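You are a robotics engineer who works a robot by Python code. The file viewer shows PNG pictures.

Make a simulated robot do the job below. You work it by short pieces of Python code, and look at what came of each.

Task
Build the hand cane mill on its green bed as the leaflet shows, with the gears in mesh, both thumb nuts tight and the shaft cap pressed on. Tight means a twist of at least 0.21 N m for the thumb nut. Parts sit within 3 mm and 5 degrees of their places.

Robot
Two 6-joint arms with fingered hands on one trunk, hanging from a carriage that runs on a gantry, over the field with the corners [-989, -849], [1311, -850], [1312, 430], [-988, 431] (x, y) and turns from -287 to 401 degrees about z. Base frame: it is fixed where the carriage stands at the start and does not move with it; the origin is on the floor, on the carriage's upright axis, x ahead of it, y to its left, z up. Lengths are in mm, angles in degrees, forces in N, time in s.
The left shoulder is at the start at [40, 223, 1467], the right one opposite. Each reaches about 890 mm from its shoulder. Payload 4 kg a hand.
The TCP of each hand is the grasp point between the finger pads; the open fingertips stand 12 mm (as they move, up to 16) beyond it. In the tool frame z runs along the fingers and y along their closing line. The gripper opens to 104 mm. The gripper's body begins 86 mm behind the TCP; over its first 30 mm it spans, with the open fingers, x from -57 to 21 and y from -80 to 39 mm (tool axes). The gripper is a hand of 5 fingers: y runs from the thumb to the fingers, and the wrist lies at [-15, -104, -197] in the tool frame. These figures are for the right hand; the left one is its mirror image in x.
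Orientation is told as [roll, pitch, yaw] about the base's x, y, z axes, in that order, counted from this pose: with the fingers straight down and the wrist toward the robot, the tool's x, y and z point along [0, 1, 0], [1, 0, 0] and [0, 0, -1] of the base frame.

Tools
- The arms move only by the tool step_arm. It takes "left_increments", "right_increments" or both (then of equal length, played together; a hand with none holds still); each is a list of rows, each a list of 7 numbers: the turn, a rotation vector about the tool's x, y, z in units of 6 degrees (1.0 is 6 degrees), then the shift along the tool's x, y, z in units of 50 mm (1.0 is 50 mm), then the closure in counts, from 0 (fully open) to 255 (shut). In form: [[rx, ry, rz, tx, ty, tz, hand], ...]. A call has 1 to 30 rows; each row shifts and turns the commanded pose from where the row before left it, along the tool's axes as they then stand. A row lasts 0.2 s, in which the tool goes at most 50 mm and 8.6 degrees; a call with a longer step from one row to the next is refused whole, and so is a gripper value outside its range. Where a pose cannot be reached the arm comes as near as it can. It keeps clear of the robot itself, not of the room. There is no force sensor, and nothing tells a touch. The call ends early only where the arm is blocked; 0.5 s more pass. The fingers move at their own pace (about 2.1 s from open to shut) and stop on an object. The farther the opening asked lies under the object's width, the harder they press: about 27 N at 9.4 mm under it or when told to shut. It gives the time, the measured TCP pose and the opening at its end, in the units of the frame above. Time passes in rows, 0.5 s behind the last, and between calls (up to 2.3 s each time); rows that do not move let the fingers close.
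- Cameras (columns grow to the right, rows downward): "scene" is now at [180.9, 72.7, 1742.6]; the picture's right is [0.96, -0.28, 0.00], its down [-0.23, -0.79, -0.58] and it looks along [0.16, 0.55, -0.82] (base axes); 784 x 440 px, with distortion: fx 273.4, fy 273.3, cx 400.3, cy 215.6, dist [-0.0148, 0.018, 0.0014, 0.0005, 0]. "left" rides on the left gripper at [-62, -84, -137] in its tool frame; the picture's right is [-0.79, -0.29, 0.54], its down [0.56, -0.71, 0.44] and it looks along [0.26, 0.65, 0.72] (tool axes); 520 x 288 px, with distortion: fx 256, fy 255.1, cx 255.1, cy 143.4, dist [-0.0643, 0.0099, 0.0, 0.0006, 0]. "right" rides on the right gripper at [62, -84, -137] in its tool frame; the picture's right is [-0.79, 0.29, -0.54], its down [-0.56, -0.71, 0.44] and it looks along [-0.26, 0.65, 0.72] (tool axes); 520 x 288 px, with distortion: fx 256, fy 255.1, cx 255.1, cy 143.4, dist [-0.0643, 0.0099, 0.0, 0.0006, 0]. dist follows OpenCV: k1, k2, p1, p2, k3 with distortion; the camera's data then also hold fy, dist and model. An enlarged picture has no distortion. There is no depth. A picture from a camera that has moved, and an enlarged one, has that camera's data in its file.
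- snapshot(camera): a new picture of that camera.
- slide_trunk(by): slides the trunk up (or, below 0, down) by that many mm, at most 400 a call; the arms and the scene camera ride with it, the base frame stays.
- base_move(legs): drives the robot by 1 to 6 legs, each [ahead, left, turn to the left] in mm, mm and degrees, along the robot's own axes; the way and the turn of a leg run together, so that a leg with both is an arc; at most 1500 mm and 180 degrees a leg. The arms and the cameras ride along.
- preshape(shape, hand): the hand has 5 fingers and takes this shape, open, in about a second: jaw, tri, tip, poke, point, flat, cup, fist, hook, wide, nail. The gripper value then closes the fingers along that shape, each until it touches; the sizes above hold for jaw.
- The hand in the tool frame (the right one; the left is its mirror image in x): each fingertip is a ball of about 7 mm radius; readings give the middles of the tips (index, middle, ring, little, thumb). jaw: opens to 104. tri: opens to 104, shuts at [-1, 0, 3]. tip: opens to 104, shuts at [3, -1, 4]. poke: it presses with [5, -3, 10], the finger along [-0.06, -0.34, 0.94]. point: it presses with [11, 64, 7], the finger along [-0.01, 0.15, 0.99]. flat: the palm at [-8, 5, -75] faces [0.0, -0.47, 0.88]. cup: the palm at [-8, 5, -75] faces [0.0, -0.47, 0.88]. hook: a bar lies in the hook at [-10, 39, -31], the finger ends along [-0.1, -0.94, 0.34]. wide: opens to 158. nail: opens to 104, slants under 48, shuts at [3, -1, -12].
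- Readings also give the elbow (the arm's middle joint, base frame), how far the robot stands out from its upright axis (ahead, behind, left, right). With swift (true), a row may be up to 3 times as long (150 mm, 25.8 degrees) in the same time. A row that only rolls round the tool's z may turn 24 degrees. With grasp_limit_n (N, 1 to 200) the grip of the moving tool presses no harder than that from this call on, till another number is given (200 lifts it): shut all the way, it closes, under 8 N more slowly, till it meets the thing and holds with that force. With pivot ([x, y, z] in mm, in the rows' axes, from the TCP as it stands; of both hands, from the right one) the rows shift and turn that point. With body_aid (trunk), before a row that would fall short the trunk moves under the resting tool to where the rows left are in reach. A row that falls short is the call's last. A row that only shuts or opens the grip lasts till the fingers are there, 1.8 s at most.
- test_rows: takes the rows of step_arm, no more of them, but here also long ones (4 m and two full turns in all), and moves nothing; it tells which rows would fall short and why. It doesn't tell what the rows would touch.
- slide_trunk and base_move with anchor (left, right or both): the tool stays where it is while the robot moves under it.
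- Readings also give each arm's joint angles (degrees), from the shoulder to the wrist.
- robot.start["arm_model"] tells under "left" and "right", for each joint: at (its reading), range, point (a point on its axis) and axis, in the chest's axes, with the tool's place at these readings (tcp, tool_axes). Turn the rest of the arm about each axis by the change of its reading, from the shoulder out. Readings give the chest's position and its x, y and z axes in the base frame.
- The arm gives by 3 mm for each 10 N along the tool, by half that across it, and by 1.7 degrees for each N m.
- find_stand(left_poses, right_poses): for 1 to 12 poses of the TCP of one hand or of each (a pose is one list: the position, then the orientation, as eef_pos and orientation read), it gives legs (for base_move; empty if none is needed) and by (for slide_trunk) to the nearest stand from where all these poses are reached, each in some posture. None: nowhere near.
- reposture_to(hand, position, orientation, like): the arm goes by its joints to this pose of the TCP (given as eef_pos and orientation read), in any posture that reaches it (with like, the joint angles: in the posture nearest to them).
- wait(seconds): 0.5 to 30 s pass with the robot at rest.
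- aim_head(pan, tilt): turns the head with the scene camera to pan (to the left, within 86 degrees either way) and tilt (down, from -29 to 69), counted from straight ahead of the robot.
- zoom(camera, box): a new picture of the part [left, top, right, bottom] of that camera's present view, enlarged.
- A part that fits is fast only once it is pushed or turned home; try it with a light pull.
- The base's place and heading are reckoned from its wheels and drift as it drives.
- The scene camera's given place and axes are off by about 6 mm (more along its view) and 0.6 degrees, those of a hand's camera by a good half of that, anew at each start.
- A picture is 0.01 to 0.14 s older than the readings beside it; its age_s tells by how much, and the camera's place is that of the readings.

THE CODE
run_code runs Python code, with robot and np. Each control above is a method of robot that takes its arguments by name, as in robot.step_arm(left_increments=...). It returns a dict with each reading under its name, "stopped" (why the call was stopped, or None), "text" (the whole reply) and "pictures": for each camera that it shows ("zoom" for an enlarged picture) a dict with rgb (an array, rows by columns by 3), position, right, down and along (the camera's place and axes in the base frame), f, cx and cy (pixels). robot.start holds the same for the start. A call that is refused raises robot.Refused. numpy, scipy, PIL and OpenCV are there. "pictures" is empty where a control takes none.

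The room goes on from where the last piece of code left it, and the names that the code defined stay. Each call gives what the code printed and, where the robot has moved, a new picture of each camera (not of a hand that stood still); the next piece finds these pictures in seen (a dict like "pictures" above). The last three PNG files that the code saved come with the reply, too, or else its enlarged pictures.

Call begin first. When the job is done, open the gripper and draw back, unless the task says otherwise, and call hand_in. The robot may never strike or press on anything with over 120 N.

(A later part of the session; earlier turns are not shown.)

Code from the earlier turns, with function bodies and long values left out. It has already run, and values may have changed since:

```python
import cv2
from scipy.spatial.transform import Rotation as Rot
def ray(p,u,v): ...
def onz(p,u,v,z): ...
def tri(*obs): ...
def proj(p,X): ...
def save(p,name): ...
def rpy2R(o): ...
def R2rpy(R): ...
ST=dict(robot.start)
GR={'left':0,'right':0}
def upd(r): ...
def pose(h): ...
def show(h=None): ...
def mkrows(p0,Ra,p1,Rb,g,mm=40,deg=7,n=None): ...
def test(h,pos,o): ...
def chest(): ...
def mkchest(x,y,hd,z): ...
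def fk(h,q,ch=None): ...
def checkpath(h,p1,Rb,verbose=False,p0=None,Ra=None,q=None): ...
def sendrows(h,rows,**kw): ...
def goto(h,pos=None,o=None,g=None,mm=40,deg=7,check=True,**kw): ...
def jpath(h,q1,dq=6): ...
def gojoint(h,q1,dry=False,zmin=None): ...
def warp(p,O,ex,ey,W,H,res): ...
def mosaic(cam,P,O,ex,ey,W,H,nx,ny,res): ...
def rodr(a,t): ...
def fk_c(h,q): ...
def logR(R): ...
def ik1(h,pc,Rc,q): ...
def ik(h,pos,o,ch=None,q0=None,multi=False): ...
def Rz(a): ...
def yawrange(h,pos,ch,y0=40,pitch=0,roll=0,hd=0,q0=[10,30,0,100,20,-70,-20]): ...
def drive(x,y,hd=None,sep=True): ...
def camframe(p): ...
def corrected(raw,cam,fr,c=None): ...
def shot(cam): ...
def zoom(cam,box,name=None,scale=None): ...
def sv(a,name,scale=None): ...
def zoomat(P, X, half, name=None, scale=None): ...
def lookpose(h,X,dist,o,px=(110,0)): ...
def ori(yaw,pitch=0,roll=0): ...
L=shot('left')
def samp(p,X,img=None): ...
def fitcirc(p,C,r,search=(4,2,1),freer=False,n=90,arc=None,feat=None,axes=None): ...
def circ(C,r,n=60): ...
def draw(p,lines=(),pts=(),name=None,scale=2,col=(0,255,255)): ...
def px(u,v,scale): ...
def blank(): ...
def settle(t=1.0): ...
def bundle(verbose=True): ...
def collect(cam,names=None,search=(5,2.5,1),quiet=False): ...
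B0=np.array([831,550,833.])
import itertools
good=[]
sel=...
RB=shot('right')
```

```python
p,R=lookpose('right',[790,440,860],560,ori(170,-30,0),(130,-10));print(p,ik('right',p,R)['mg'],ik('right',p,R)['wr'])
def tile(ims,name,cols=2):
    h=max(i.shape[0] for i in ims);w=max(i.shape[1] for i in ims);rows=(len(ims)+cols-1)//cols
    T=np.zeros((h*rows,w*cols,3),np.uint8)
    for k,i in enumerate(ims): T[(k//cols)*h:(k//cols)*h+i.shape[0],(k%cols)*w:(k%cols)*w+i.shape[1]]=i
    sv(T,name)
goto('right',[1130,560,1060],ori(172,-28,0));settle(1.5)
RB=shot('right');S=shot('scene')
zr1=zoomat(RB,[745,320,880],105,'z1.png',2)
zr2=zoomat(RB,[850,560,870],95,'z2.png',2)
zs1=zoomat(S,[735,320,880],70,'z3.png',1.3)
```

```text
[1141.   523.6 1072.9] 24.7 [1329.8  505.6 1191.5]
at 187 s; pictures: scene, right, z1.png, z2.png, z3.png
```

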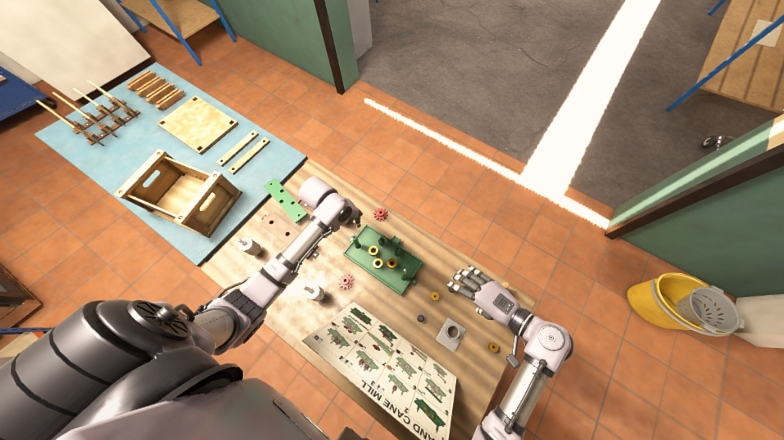

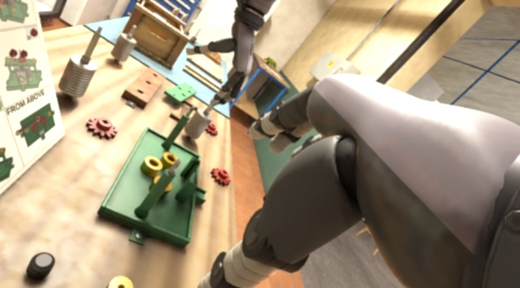

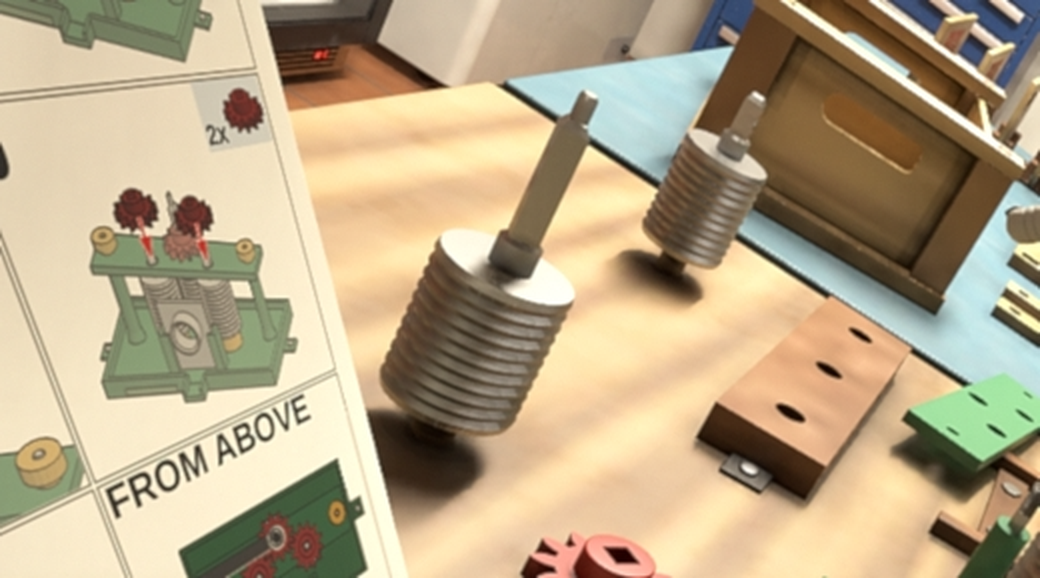

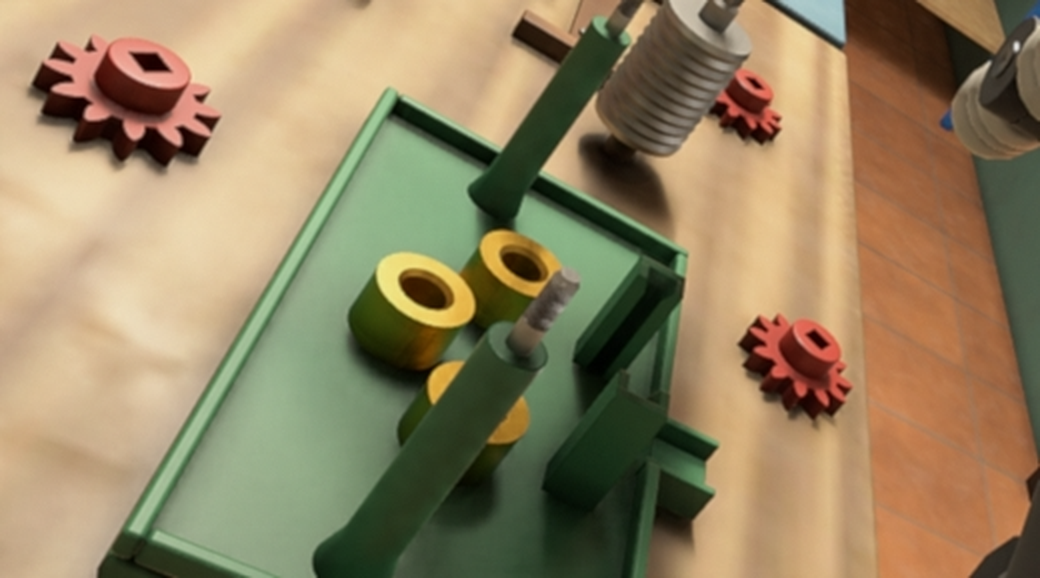

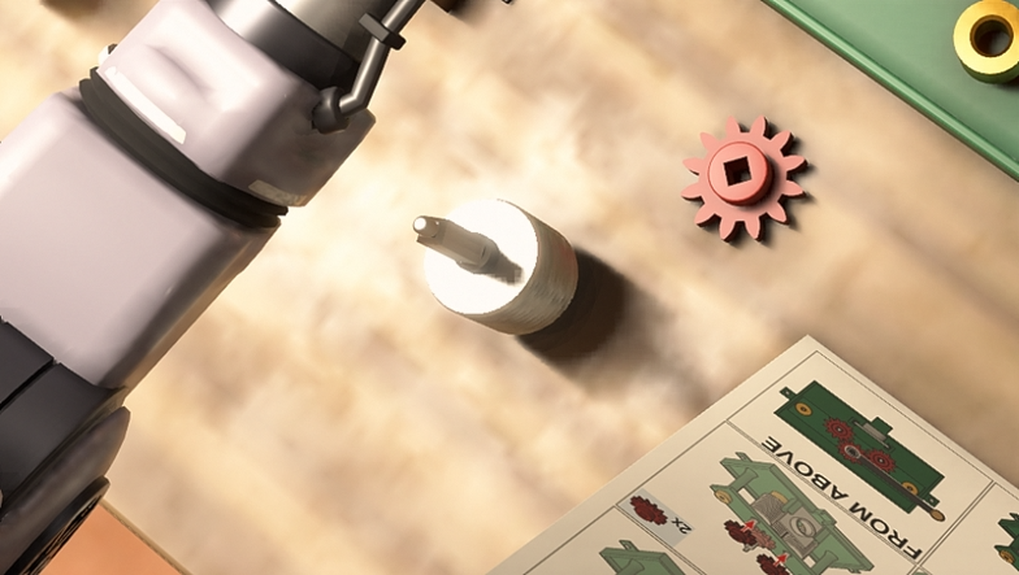

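```python
def gridim(im,u0,v0,res,step,flipv=True,lab=None):
    im=im.copy();H,W=im.shape[:2];ov=im.copy()
    us=np.arange(np.ceil(u0/step)*step,u0+W/res,step);vs=np.arange(np.floor(v0/step)*step,v0-H/res,-step)
    for u in us: x=int(round((u-u0)*res));cv2.line(ov,(x,0),(x,H),(0,255,255),1)
    for v in vs: y=int(round((v0-v)*res));cv2.line(ov,(0,y),(W,y),(0,255,255),1)
    im=cv2.addWeighted(im,.72,ov,.28,0)
    k=max(1,int(np.ceil(34/(step*res))))
    def txt(s,p): cv2.putText(im,s,p,cv2.FONT_HERSHEY_SIMPLEX,.36,(0,0,0),2,cv2.LINE_AA);cv2.putText(im,s,p,cv2.FONT_HERSHEY_SIMPLEX,.36,(255,255,0),1,cv2.LINE_AA)
    for u in us[::k]: txt('%g'%u,(int((u-u0)*res)-10,H-4))
    for v in vs[::max(1,k//2)]: txt('%g'%v,(1,int((v0-v)*res)+4))
    if lab: txt(lab,(40,12))
    return im
def plan(p,C,hx,hy=None,res=None,step=10,lines=(),grid=True):
    hy=hy or hx;res=res or 260/max(hx,hy);C=np.array(C,float)
    O=C+[-hx,hy,0];im,m=warp(p,O,np.array([1.,0,0]),np.array([0,-1.,0]),2*hx,2*hy,res)
    for l in lines:
        l=np.array(l);q=np.c_[(l[:,0]-O[0])*res,(O[1]-l[:,1])*res]
        cv2.polylines(im,[np.round(q*16).astype(np.int32)],False,(255,0,255),1,cv2.LINE_AA,4)
    return gridim(im,O[0],O[1],res,step,lab='%s z=%.0f'%(p['cam'],C[2])) if grid else im
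def elev(p,C,hw,hh,res=None,step=10):
    C=np.array(C,float);res=res or 280/max(hw,hh);d=C-p['position'];d[2]=0;d/=np.linalg.norm(d);e=np.array([d[1],-d[0],0])
    O=C-e*hw+[0,0,hh];im,m=warp(p,O,e,np.array([0,0,-1.]),2*hw,2*hh,res)
    return gridim(im,-hw,O[2],res,step,lab='%s right=(%.2f,%.2f)'%(p['cam'],e[0],e[1]))
Xk,e=tri((zr1,*px(588,94,2)),(zs1,*px(420,224,1.3)));print('king tip',Xk,e)
zr1=zoomat(RB,[Xk[0],Xk[1],885],100)
a=elev(zr1,[Xk[0],Xk[1],885],45,90,res=4)
zq=zoomat(S,[935,550,880],70);Xp,e=tri((zr2,*px(570,275,2)),(S,405.5,271.3));print('post',Xp,e)
b=elev(zr2,[Xp[0],Xp[1],880],45,90,res=4)
c=elev(zq,[Xp[0],Xp[1],880],45,90,res=4)
tile([a,b,c],'z1.png',3);r=settle(.5)
```

```text
king tip [719.5 323.1 973.5] [1. 1.]
post [945.1 547.3 942.2] [0.4 0.4]
at 188 s; pictures: scene, z1.png
```

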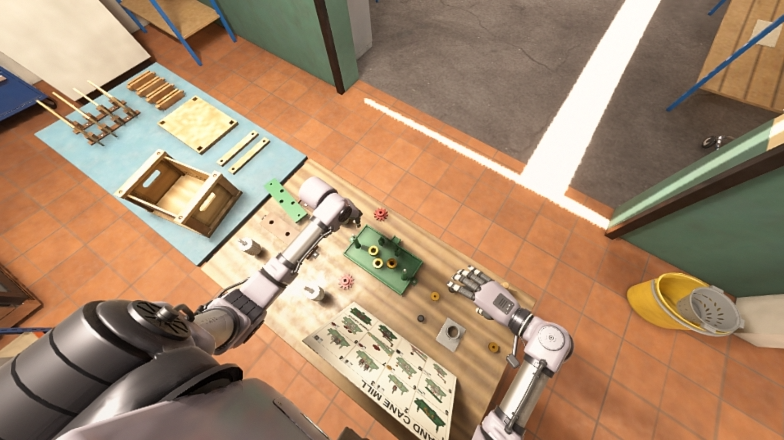

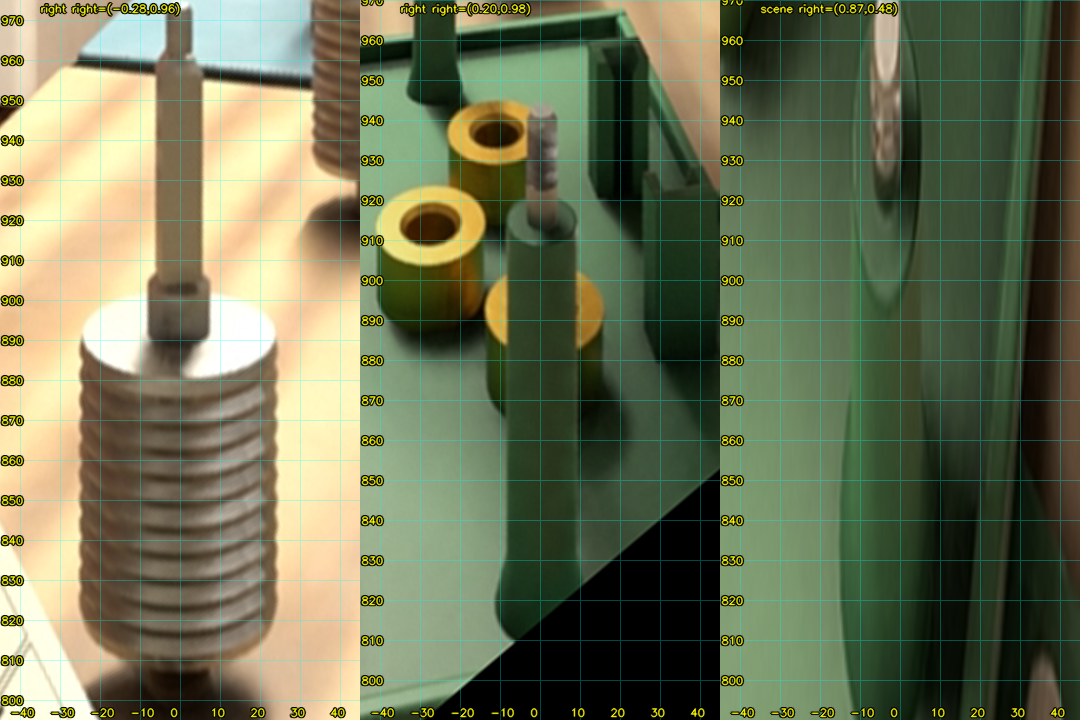

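```python
goto('left',[800,560,1080],ori(90));
def grip(h,g,n=1,**kw):
    GR[h]=g;r=upd(robot.step_arm(**{h+'_increments':[[0,0,0,0,0,0,g]]*n},**kw));return r
for shp in('tri','tip','nail'):
    GR['left']=0
    r=upd(robot.preshape(shape=shp,hand='left'));print(shp)
    for g in(0,100,150,180,200,225,255):
        grip('left',g,2);print(g,ST['left_width'],ST['left_fingertips'])
    if shp!='tri':
        RB=shot('right');zz=zoomat(RB,pose('left')[0]+[0,0,40],90);globals()['im_'+shp]=zz['rgb']
GR['left']=0;r=upd(robot.preshape(shape='tri',hand='left'));grip('left',222,2);settle()
RB=shot('right');zz=zoomat(RB,pose('left')[0]+[0,0,40],90)
tile([zz['rgb'],im_tip,im_nail],'z1.png',2)
```

```text
goto err left [ 0.6 -1.8  0.9] 0.4
tri
0 103.9 [[-10.0, 58.1, 3.3], [10.1, 59.2, 4.2], [26.3, -7.0, -55.5], [41.5, -9.8, -62.1], [0.9, -59.8, 2.6]]
100 62.3 [[-9.0, 37.8, 4.2], [9.9, 38.1, 3.7], [26.2, -7.9, -56.4], [41.5, -9.8, -62.1], [0.2, -38.8, 2.6]]
150 40.5 [[-7.2, 28.9, 4.2], [10.1, 29.0, 3.4], [26.2, -8.1, -55.2], [41.5, -9.8, -62.1], [0.0, -29.5, 3.6]]
180 29.7 [[-7.0, 22.4, 4.0], [9.5, 22.1, 3.7], [26.6, -7.1, -56.1], [41.2, -8.9, -62.3], [0.3, -22.4, 3.6]]
200 20.6 [[-6.7, 18.2, 3.9], [9.7, 18.3, 4.3], [25.6, -7.3, -55.0], [42.1, -9.4, -61.9], [1.0, -19.2, 3.8]]
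225 10.7 [[-6.4, 12.7, 3.3], [10.1, 13.2, 4.7], [25.6, -7.3, -55.0], [42.1, -9.4, -61.9], [0.1, -12.5, 2.8]]
255 0.0 [[-6.2, 4.7, 4.1], [9.5, 2.4, 2.2], [26.4, -6.8, -59.2], [42.5, -10.1, -64.5], [1.2, -1.6, 1.8]]
tip
0 97.0 [[-11.1, 54.5, 3.7], [9.4, -4.0, -47.1], [25.9, -7.4, -56.5], [41.4, -10.5, -62.8], [-0.4, -59.6, 0.8]]
100 65.1 [[-8.6, 38.1, 4.3], [9.4, -4.0, -47.1], [25.9, -7.4, -56.5], [41.4, -10.5, -62.8], [0.5, -39.0, 2.4]]
150 43.1 [[-7.7, 28.8, 4.0], [10.2, -3.0, -47.4], [25.9, -7.4, -56.5], [41.4, -10.5, -62.8], [-0.4, -29.7, 3.2]]
180 29.9 [[-6.1, 18.0, 3.7], [10.5, -4.5, -48.8], [25.9, -7.4, -56.5], [41.8, -9.8, -62.6], [-0.2, -19.6, 2.1]]
200 21.5 [[-7.8, 16.7, 4.3], [10.0, -3.9, -47.0], [26.6, -7.4, -55.2], [42.0, -9.8, -62.2], [-0.1, -18.8, 3.2]]
225 12.0 [[-6.4, 11.5, 4.0], [10.0, -3.2, -47.6], [26.1, -7.2, -55.9], [42.0, -9.8, -62.2], [-0.5, -12.9, 3.3]]
255 0.1 [[-4.0, -13.2, -4.4], [8.9, -3.1, -51.6], [25.7, -7.0, -59.4], [42.2, -10.0, -65.6], [5.0, 7.7, -4.1]]
nail
0 99.0 [[-11.4, 57.7, 3.4], [10.0, -2.8, -47.5], [26.3, -6.9, -54.8], [41.6, -10.0, -62.5], [0.1, -58.6, 2.1]]
100 65.6 [[-9.3, 33.1, -0.7], [9.9, -3.8, -49.0], [25.9, -7.4, -57.2], [42.2, -9.5, -62.7], [-1.2, -34.9, -1.6]]
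150 40.6 [[-8.2, 26.9, -11.0], [9.6, -4.6, -47.3], [26.0, -7.1, -56.5], [41.5, -9.8, -61.7], [-0.8, -29.1, -12.2]]
180 29.8 [[-8.5, 21.4, -11.2], [10.8, -2.5, -46.4], [26.0, -7.1, -56.5], [42.2, -8.8, -62.3], [-1.1, -22.6, -13.1]]
200 21.2 [[-7.2, 17.3, -12.3], [10.8, -2.5, -46.4], [26.0, -7.1, -56.5], [42.0, -9.8, -62.0], [-1.5, -18.8, -12.8]]
225 10.9 [[-7.1, 12.3, -11.5], [9.8, -3.6, -47.2], [25.4, -7.9, -54.6], [42.0, -9.8, -62.0], [-0.4, -14.1, -13.3]]
255 0.1 [[-6.0, 3.0, -10.9], [10.1, -3.9, -49.6], [27.2, -7.1, -57.7], [42.0, -9.7, -64.9], [0.0, -6.3, -13.9]]
at 222 s; pictures: scene, left, z1.png
```

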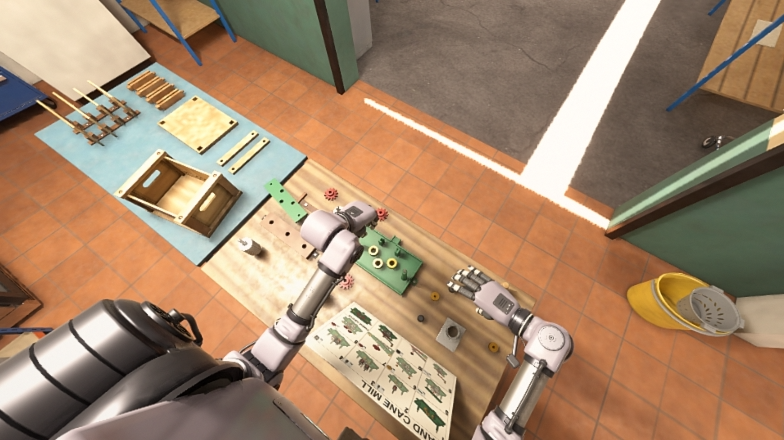

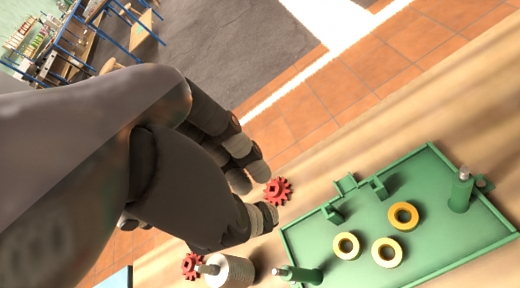

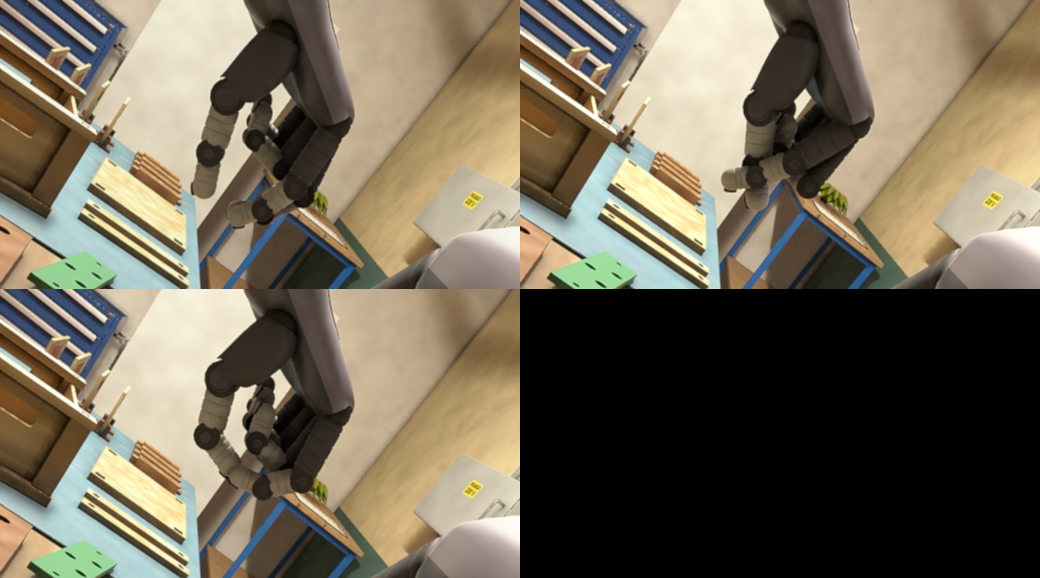

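```python
def move(h,pos=None,o=None,mm=30,deg=5,t=1.0,**kw):
    r=goto(h,pos,o,mm=mm,deg=deg,**kw);settle(t);return r
def rel(h,d=(0,0,0),rv=(0,0,0),mm=10,deg=3,t=0.8,g=None,about=None,n=None,**kw):
    # relative move in base axes (rv in degrees), optionally turning about a base point
    p0,Ra=pose(h);D=Rot.from_rotvec(np.radians(rv)).as_matrix();p1=p0+np.array(d,float)
    if about is not None: a=np.array(about,float);p1=a+D@(p0-a)+np.array(d,float)
    if g is not None: GR[h]=g
    r=sendrows(h,mkrows(p0,Ra,p1,D@Ra,GR[h],mm,deg,n),**kw)
    if t: settle(t)
    p,R=pose(h);e=p-p1
    if np.linalg.norm(e)>2.5: print('rel err',e,np.degrees(logR(R@(D@Ra).T)))
    return r
S=shot('scene')
print('leaflet corner',tri((S,303,342),(RB,*proj(RB,onz(S,303,342,1055))[0])))
grip('left',140,2)
move('left',[720,400,1080],ori(50));move('left',[719.5,323,1020],ori(16));show('left')
L=shot('left');RB=shot('right');S=shot('scene')
zl=zoomat(L,[719.5,323,930],55);zr=zoomat(RB,[719.5,323,980],70);zs=zoomat(S,[719.5,323,950],60)
tile([plan(zl,[719.5,323,904],35),plan(zl,[719.5,323,957],20,step=5),elev(zr,[719.5,323,980],65,65,res=4),zl['rgb']],'z1.png')
```

```text
leaflet corner (array([ 841.7,  223.9, 1055. ]), array([0., 0.]))
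1 [-20.3   8.3   0.  125.8   9.1 -68.1  -1.6] 0.0 [ 799.7  117.9 1227.7]
2 [-26.3  17.7   0.  128.7  17.5 -63.7  -2.2] 0.0 [ 744.5   89.4 1250.4]
3 [-33.2  28.6   0.  130.5  24.9 -56.4  -2.1] 0.0 [ 684.6   67.6 1288.3]
4 [-41.2  40.8   0.  131.2  30.4 -46.1  -1.2] 0.0 [ 624.5   58.8 1341.8]
5 [-51.2  54.5   0.  130.7  31.6 -32.3   2.3] 0.0 [ 569.1   71.4 1408.9]
6 [-65.9  71.9   0.  125.    8.2 -11.7  29.2] 0.0 [ 522.4  122.5 1486.4]
Traceback (most recent call last):
  File "code34", line 17, in <module>
    move('left',[720,400,1080],ori(50));move('left',[719.5,323,1020],ori(16));show('left')
    ~~~~^^^^^^^^^^^^^^^^^^^^^^^^^^^^^^^
  File "code34", line 3, in move
    r=goto(h,pos,o,mm=mm,deg=deg,**kw);settle(t);return r
  File "code12", line 29, in goto
    checkpath(h,p1,Rb,True);raise RuntimeError('path not ok')
                            ^^^^^^^^^^^^^^^^^^^^^^^^^^^^^^^^^
RuntimeError: path not ok
at 223 s; pictures: scene, left
```

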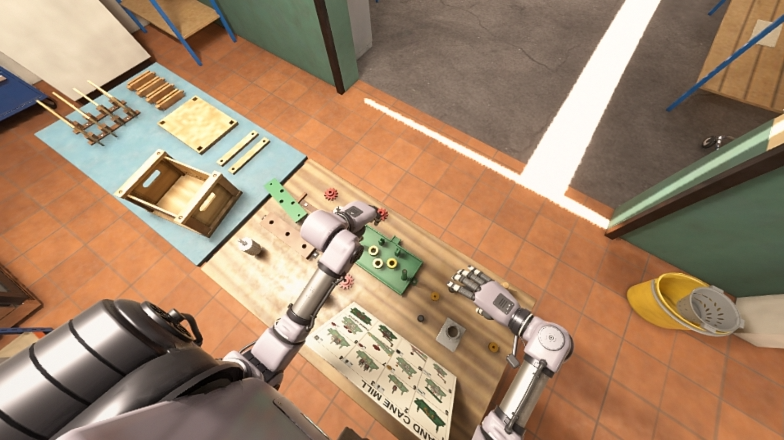

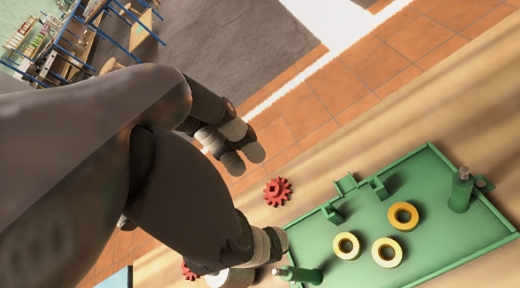

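```python
def evalst(h,st,poses,q0=[0,30,0,100,20,-60,-10]):
    ch=mkchest(*st);out=[]
    for pos,R in poses:
        s=ik(h,pos,R,ch,q0);out.append('X' if s['e']>1 else '%d/%d'%(s['mg'],s['sv']))
    return out
poses=[([719.5,323,1020],ori(16)),([719.5,323,938],ori(16)),([831,535,1060],ori(0)),([831,535,950],ori(0)),([831,535,950],ori(90))]
for st in [(1072,167,90,1558),(1072,167,90,1620),(1072,80,90,1558),(1100,100,90,1580),(1072,50,90,1558),(1000,80,80,1558),(900,80,70,1580)]:
    print(st,evalst('left',st,poses))
```

```text
(1072, 167, 90, 1558) ['9/39', '25/65', '14/84', '25/105', '17/82']
(1072, 167, 90, 1620) ['22/61', '34/70', '20/98', '31/89', '18/62']
(1072, 80, 90, 1558) ['28/62', '41/78', '12/103', '27/81', '18/81']
(1100, 100, 90, 1580) ['29/62', '40/75', '15/102', '29/75', '22/77']
(1072, 50, 90, 1558) ['31/69', '46/83', '13/101', '29/65', '18/80']
(1000, 80, 80, 1558) ['17/55', '28/67', '19/93', '31/99', '16/76']
(900, 80, 70, 1580) ['16/68', '25/71', '26/91', '30/98', '11/61']
at 223 s; pictures: none, as the robot has not moved
```

```python
upd(robot.slide_trunk(by=60));settle()
move('right',[1130,560,1020],ori(172,-32,0))
move('left',[760,520,1060],ori(50));move('left',[719.5,323,1020],ori(16));show()
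L=shot('left');RB=shot('right');S=shot('scene')
zl=zoomat(L,[719.5,323,930],55);zr=zoomat(RB,[719.5,323,980],70);zs=zoomat(S,[719.5,323,950],60)
tile([plan(zl,[719.5,323,904],35),plan(zl,[719.5,323,957],20,step=5),elev(zr,[719.5,323,980],65,65,res=4),zl['rgb']],'z1.png')
```

```text
goto err right [-0.9  1.3  1.5] 0.3
goto err left [-0.4 -2.   1.2] 0.3
left [719.2, 321.4, 1021.2] [-0.3, 0.1, 15.9] w 45.3 q [-44.7, 45.4, 0.0, 111.5, 77.7, -48.5, -81.9] elb [603.4, 59.9, 1424.5]
right [1129.2, 561.0, 1021.6] [-0.2, -32.1, 172.4] w 103.9 q [3.7, 0.8, 0.0, 76.2, 71.1, -79.3, -97.0] elb [1297.2, 261.7, 1275.8]
base [1073.9, 165.0, 89.9] chest [1071.0, 168.4, 1615.9] t 233.8
at 234 s; pictures: scene, right, left, z1.png
```

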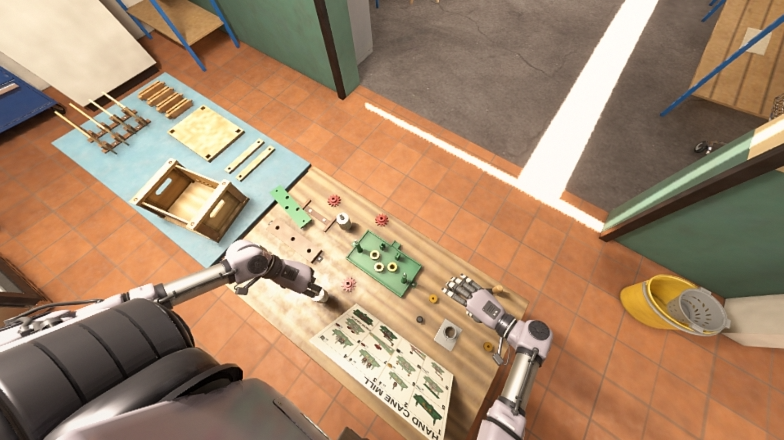

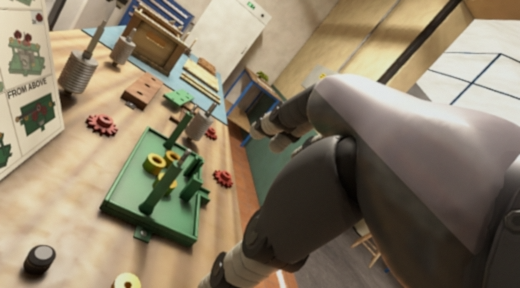

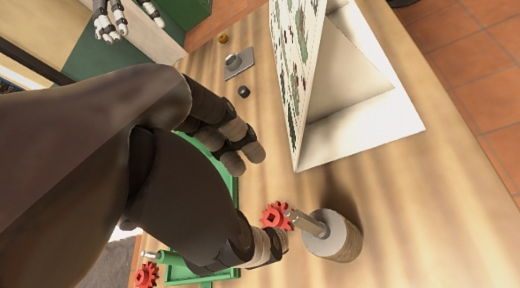

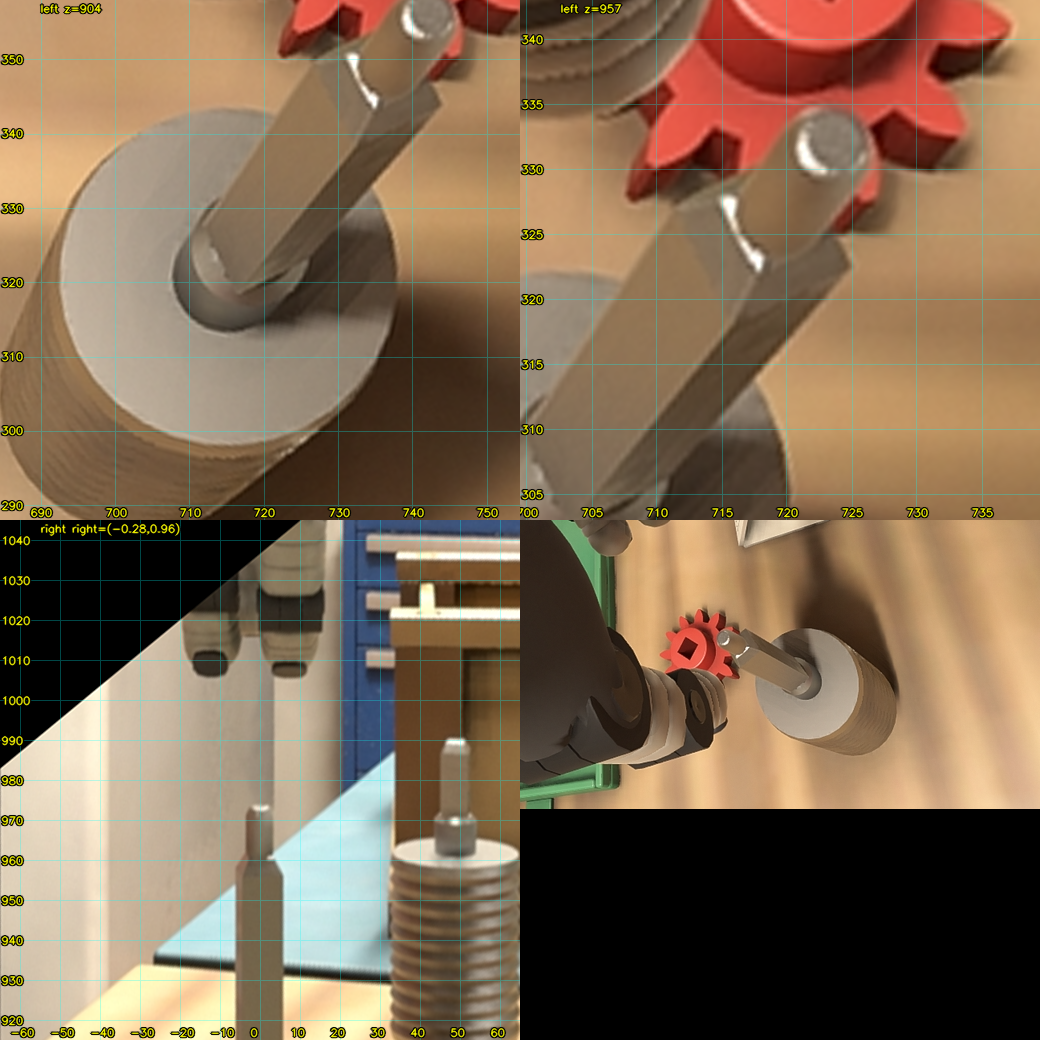

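```python
def totool(h,X): p,R=pose(h);return R.T@(np.array(X,float)-p)
def fromtool(h,x): p,R=pose(h);return p+R@np.array(x,float)
print(fitcirc(zl,[718.6,325.5,891],24,freer=True))
R=ori(24);tgt=np.array([718.6,325.5,1000])-R@[1.5,0,0]
move('left',tgt,R,mm=10);move('left',tgt+[0,0,-60],R,mm=10);show('left')
L=shot('left');RB=shot('right')
zl=zoomat(L,[719.5,323,930],45);zr=zoomat(RB,[719.5,323,940],60)
c=fitcirc(zl,[718.6,325.5,891],24,freer=True);print(c,totool('left',c[0]))
tile([plan(zl,[719.5,323,904],35),elev(zr,[719.5,323,940],65,65,res=4)],'z1.png')
```

```text
(array([718.4, 324.9, 891. ]), np.float64(23.90247845480415), 0.7222222222222222)
goto err left [ 2.6  1.4 -1.9] 0.2
left [721.7, 325.3, 938.3] [-0.1, 0.1, 24.2] w 45.3 q [-34.5, 31.5, 0.0, 93.6, 75.1, -50.0, -90.6] elb [668.7, 64.7, 1355.6]
(array([717.1, 326.2, 891. ]), np.float64(25.797625306889273), 0.45555555555555555) [ 2.7 -3.7 47.3]
at 239 s; pictures: scene, left, z1.png
```

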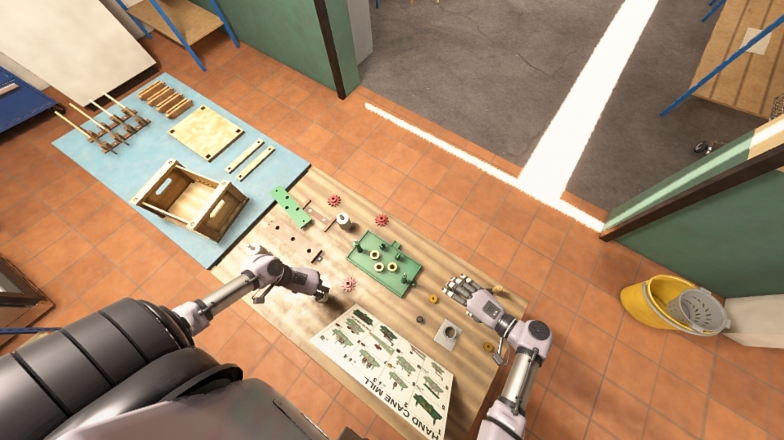

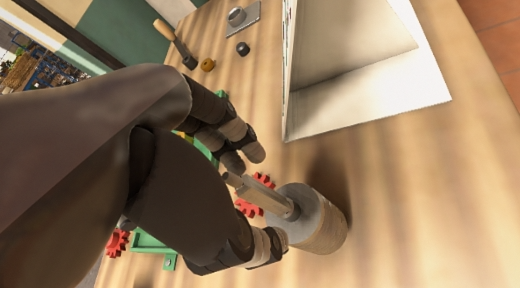

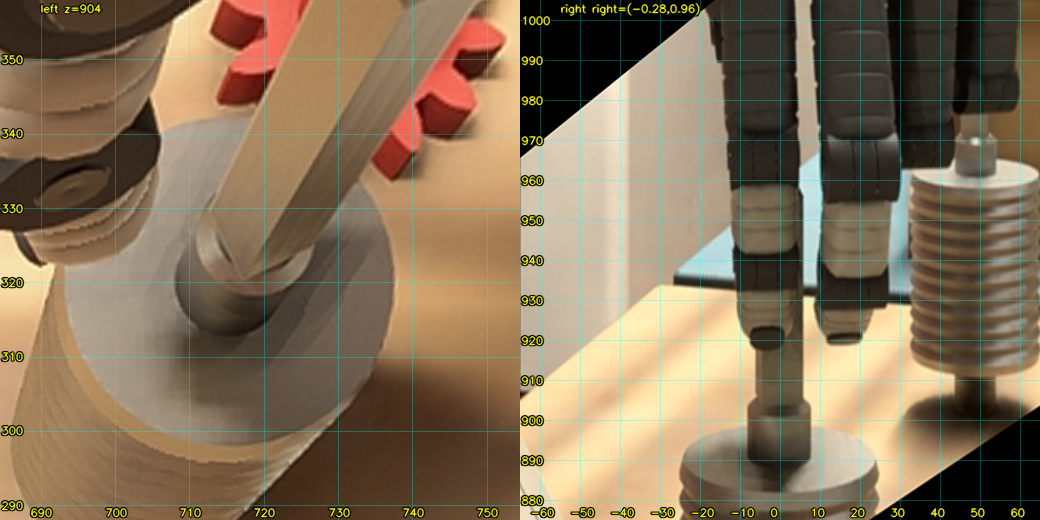

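```python
rel('left',[-1,-0.5,0]);grip('left',198,2);settle();show('left');print(ST['left_fingertips'])
L=shot('left');RB=shot('right');S=shot('scene')
zl=zoomat(L,[719.5,323,935],35);zr=zoomat(RB,[719.5,323,930],40);zs=zoomat(S,[719.5,323,935],40)
tile([plan(zl,[719.5,325,934],30,step=5),elev(zr,[719.5,323,930],35,35,res=7.4,step=5),plan(zs,[719.5,325,934],30,step=5)],'z1.png',3)
```

```text
rel err [-1.3  1.8  1.3] [0. 0. 0.]
left [719.5, 326.6, 939.5] [-0.1, 0.1, 24.2] w 23.8 q [-34.4, 31.7, 0.0, 93.5, 75.4, -49.9, -90.8] elb [666.9, 67.3, 1357.0]
[[-7.0, 18.9, 4.8], [9.2, 18.5, 4.3], [25.7, -6.6, -55.8], [42.6, -10.0, -62.2], [0.5, -19.6, 3.3]]
at 243 s; pictures: scene, left, z1.png
```

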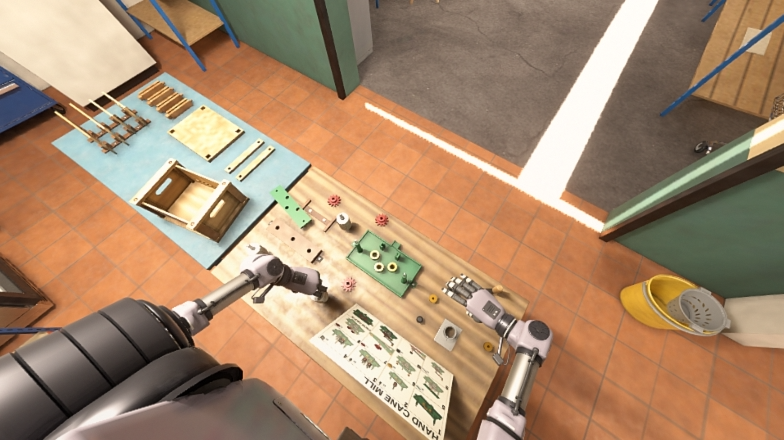

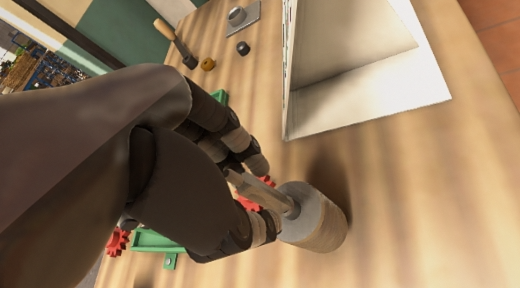

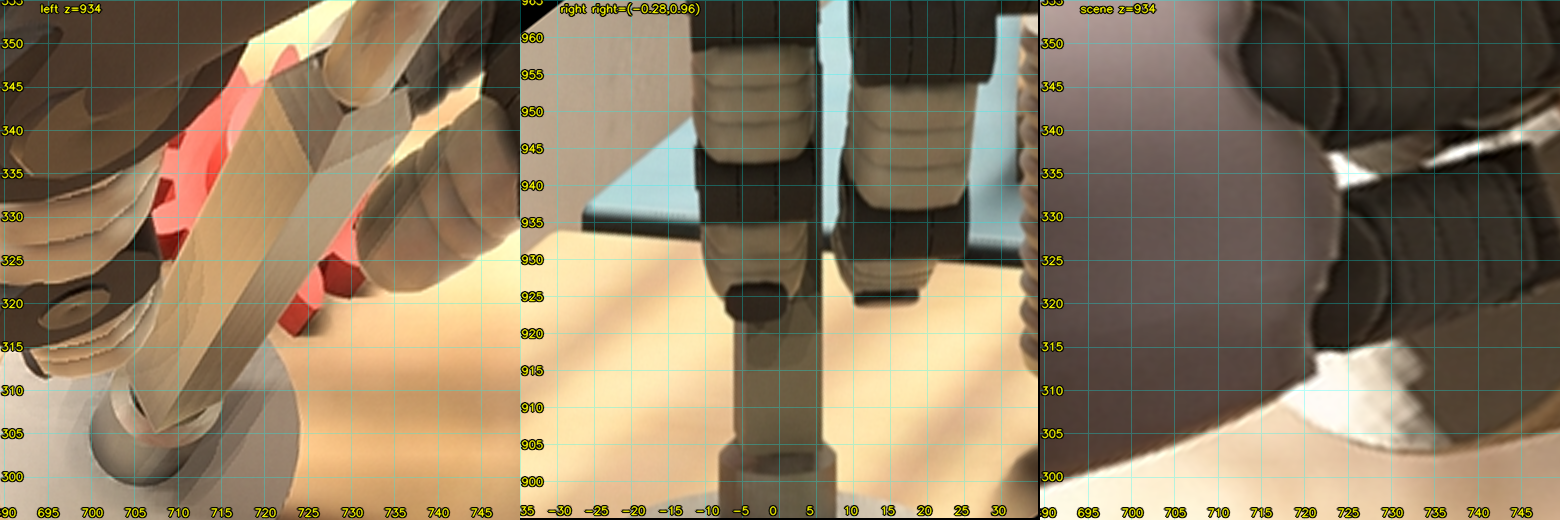

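```python
p,R=pose('left');rel('left',R@[-3.0,-0.5,0]);show('left');print(R.T@(pose('left')[0]-p))
def kingview():
    global L,RB,zl,zr
    L=shot('left');RB=shot('right')
    zl=zoomat(L,[719.5,323,935],35);zr=zoomat(RB,[719.5,323,930],40)
    tile([plan(zl,[719.5,325,934],30,step=5),elev(zr,[719.5,323,930],35,35,res=7.4,step=5)],'z1.png',2)
kingview()
```

```text
left [719.5, 323.5, 938.2] [-0.1, 0.1, 24.2] w 23.8 q [-34.8, 31.7, 0.0, 93.6, 75.5, -49.7, -91.0] elb [666.4, 64.2, 1356.6]
[-2.8 -1.3  1.3]
at 244 s; pictures: scene, left, z1.png
```

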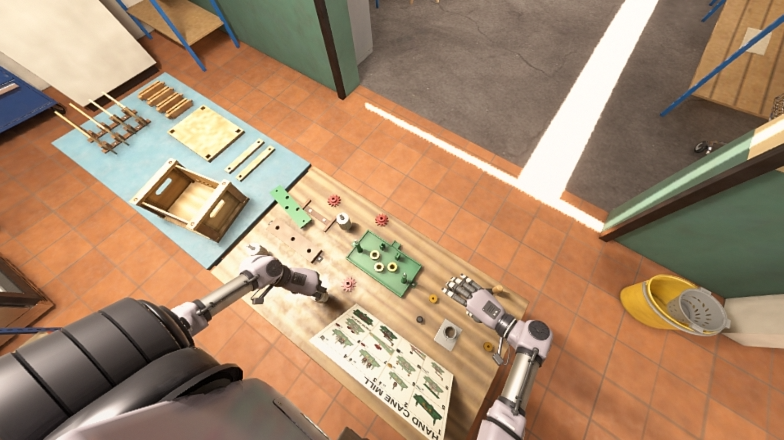

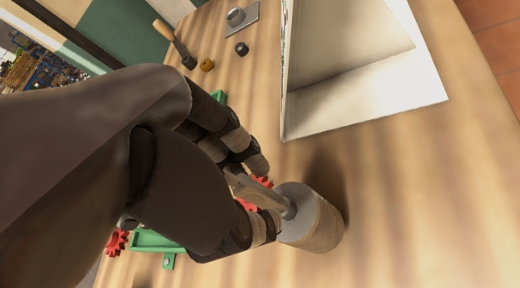

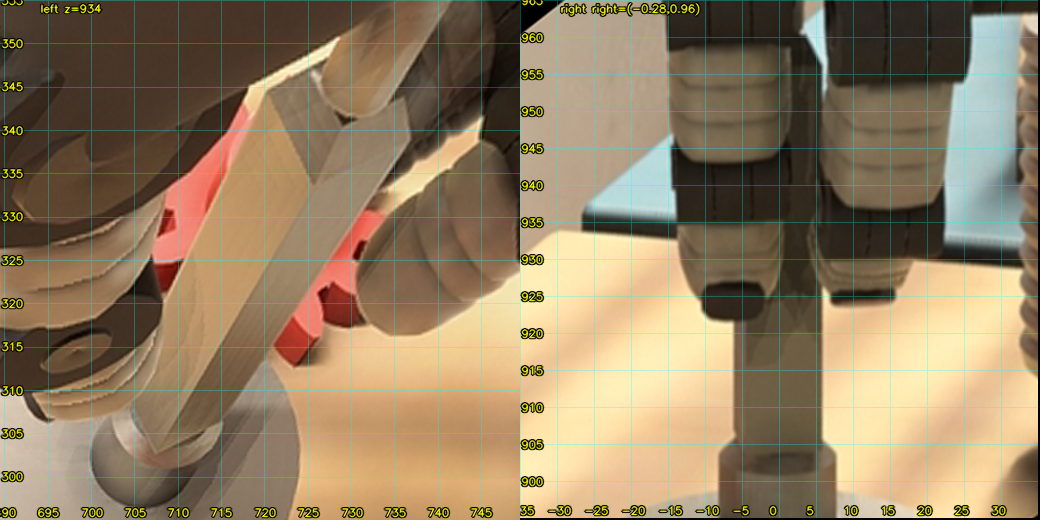

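```python
grip('left',222,2,grasp_limit_n=24);print(ST['left_width'])
grip('left',255,3,grasp_limit_n=24);settle();show('left');print(ST['left_fingertips'])
rel('left',[0,0,15],mm=4);show('left');print(ST['left_fingertips'])
L=shot('left');RB=shot('right')
zl=zoomat(L,[719.5,323,935],45);zr=zoomat(RB,[719.5,323,900],100)
tile([zl['rgb'],elev(zr,[719.5,323,900],50,100,res=3.5)],'z1.png',2)
```

```text
14.3
left [719.8, 323.5, 937.8] [-0.1, 0.0, 24.1] w 5.1 q [-34.8, 31.7, 0.0, 93.5, 75.6, -49.7, -91.2] elb [668.2, 66.9, 1357.1]
[[-6.2, 10.1, 3.6], [9.8, 9.8, 3.3], [26.9, -5.4, -66.1], [42.6, -7.2, -71.7], [2.0, -7.5, 2.4]]
left [719.1, 322.3, 953.6] [-0.1, 0.1, 24.2] w 1.7 q [-37.1, 33.7, 0.0, 97.3, 75.6, -48.8, -88.2] elb [657.9, 59.1, 1370.5]
[[-6.8, 1.3, 1.0], [9.6, 10.8, 4.9], [26.9, -5.4, -66.1], [42.6, -7.2, -71.7], [-1.5, -4.9, 2.2]]
at 250 s; pictures: scene, left, z1.png
```

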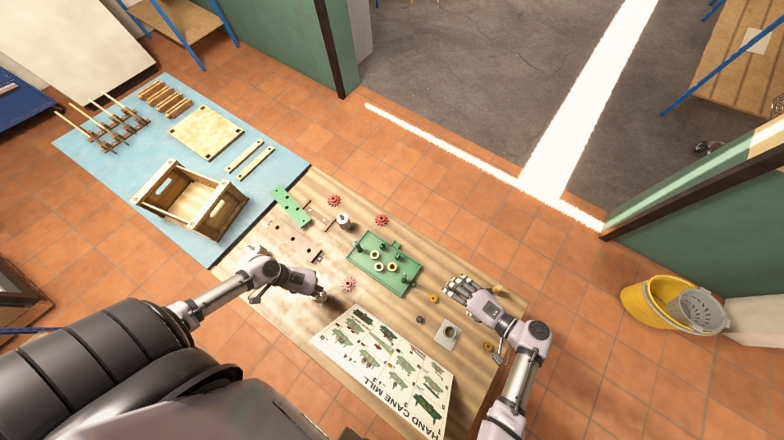

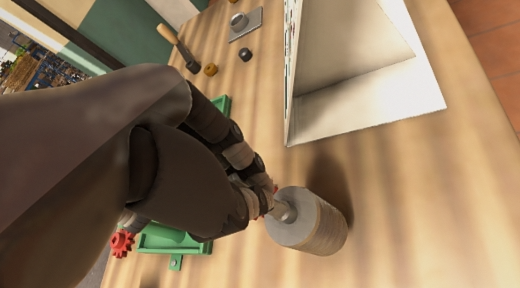

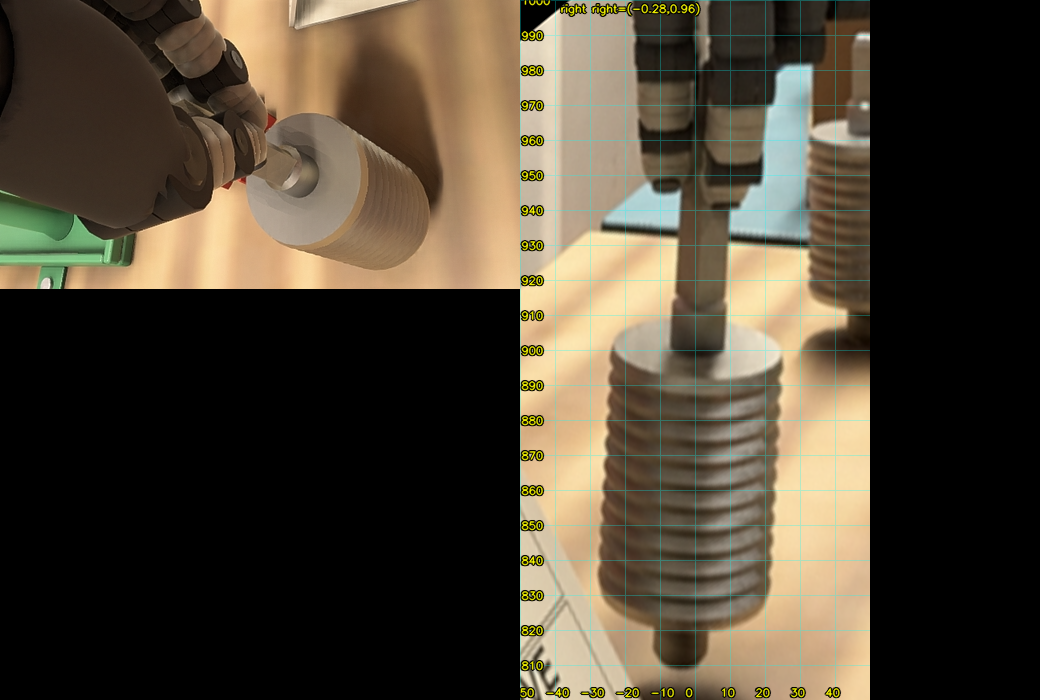

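```python
rel('left',[0,0,-9],mm=3,t=0.5);show('left');print(ST['left_fingertips'])
L=shot('left');RB=shot('right');S=shot('scene')
zl=zoomat(L,[719.5,323,880],55);zr=zoomat(RB,[719.5,323,880],100);zs=zoomat(S,[719.5,323,880],70)
tile([elev(zl,[719.5,323,865],50,100,res=3.5),elev(zr,[719.5,323,880],50,100,res=3.5),elev(zs,[719.5,323,865],50,100,res=3.5)],'z1.png',3)
```

```text
left [718.0, 322.3, 945.8] [0.2, 0.1, 24.2] w 1.0 q [-36.1, 32.7, 0.0, 95.2, 75.6, -48.8, -90.2] elb [663.2, 62.2, 1365.7]
[[-6.4, 1.4, 2.3], [9.6, 10.8, 4.9], [26.9, -5.4, -66.1], [42.6, -7.2, -71.7], [0.1, -5.5, 2.3]]
at 252 s; pictures: scene, left, z1.png
```

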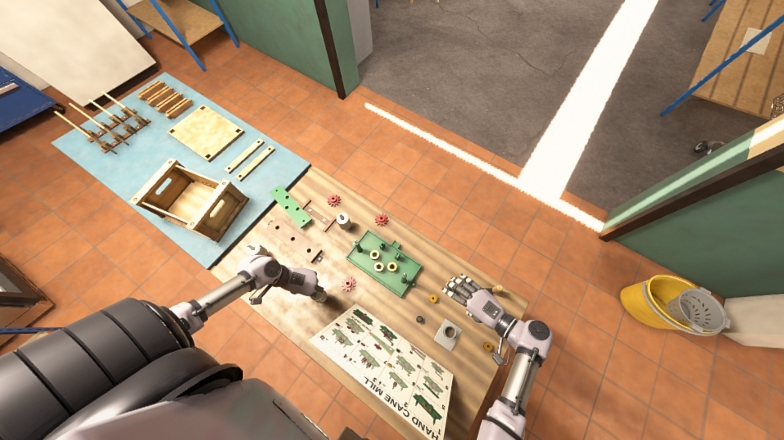

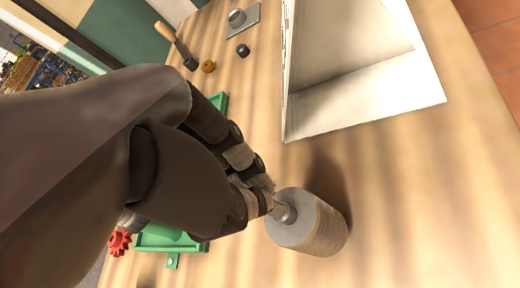

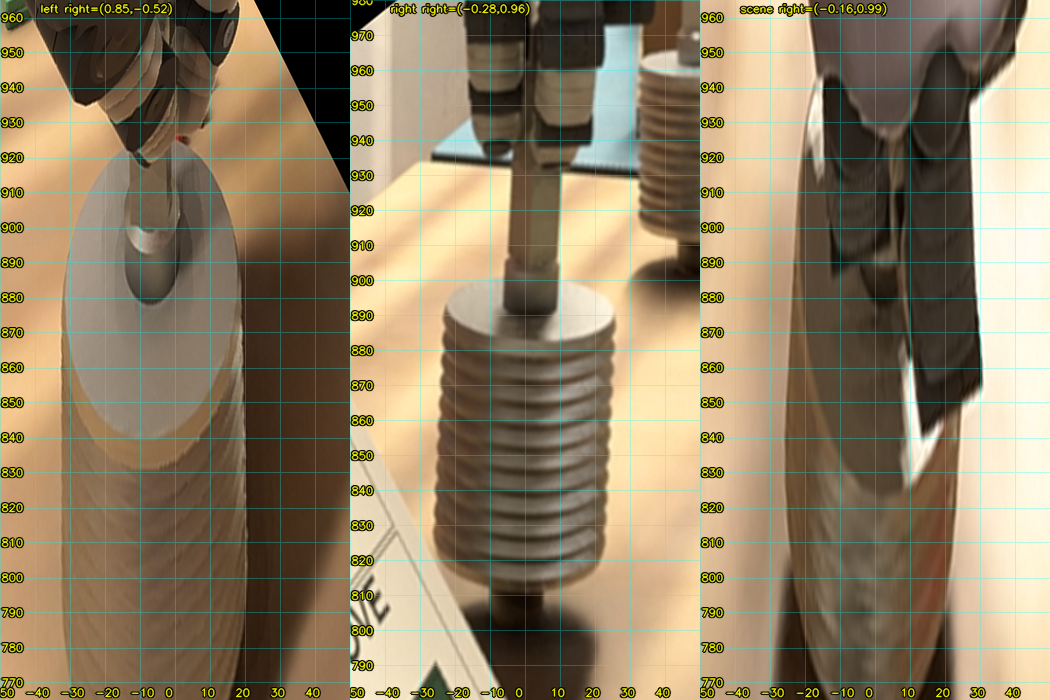

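```python
rel('left',[0,0,-1.5],rv=[3.0,-0.8,0],about=[714,320,803],mm=2,deg=0.7,t=0.8);show('left');print(ST['left_fingertips'])
L=shot('left');RB=shot('right');S=shot('scene')
zl=zoomat(L,[719.5,323,880],55);zr=zoomat(RB,[719.5,323,880],100)
tile([elev(zl,[714,319,865],40,100,res=4.5,step=5),elev(zr,[714,319,880],40,100,res=4.5,step=5)],'z1.png',3)
```

```text
left [715.5, 314.7, 943.7] [2.5, -1.9, 24.2] w 0.9 q [-37.8, 33.8, 0.0, 94.5, 81.3, -45.6, -95.9] elb [657.7, 56.7, 1373.6]
[[-6.4, 1.4, 2.3], [10.2, 9.9, 4.5], [26.9, -5.4, -66.1], [42.6, -7.2, -71.7], [0.1, -5.5, 2.3]]
at 254 s; pictures: scene, left, z1.png
```

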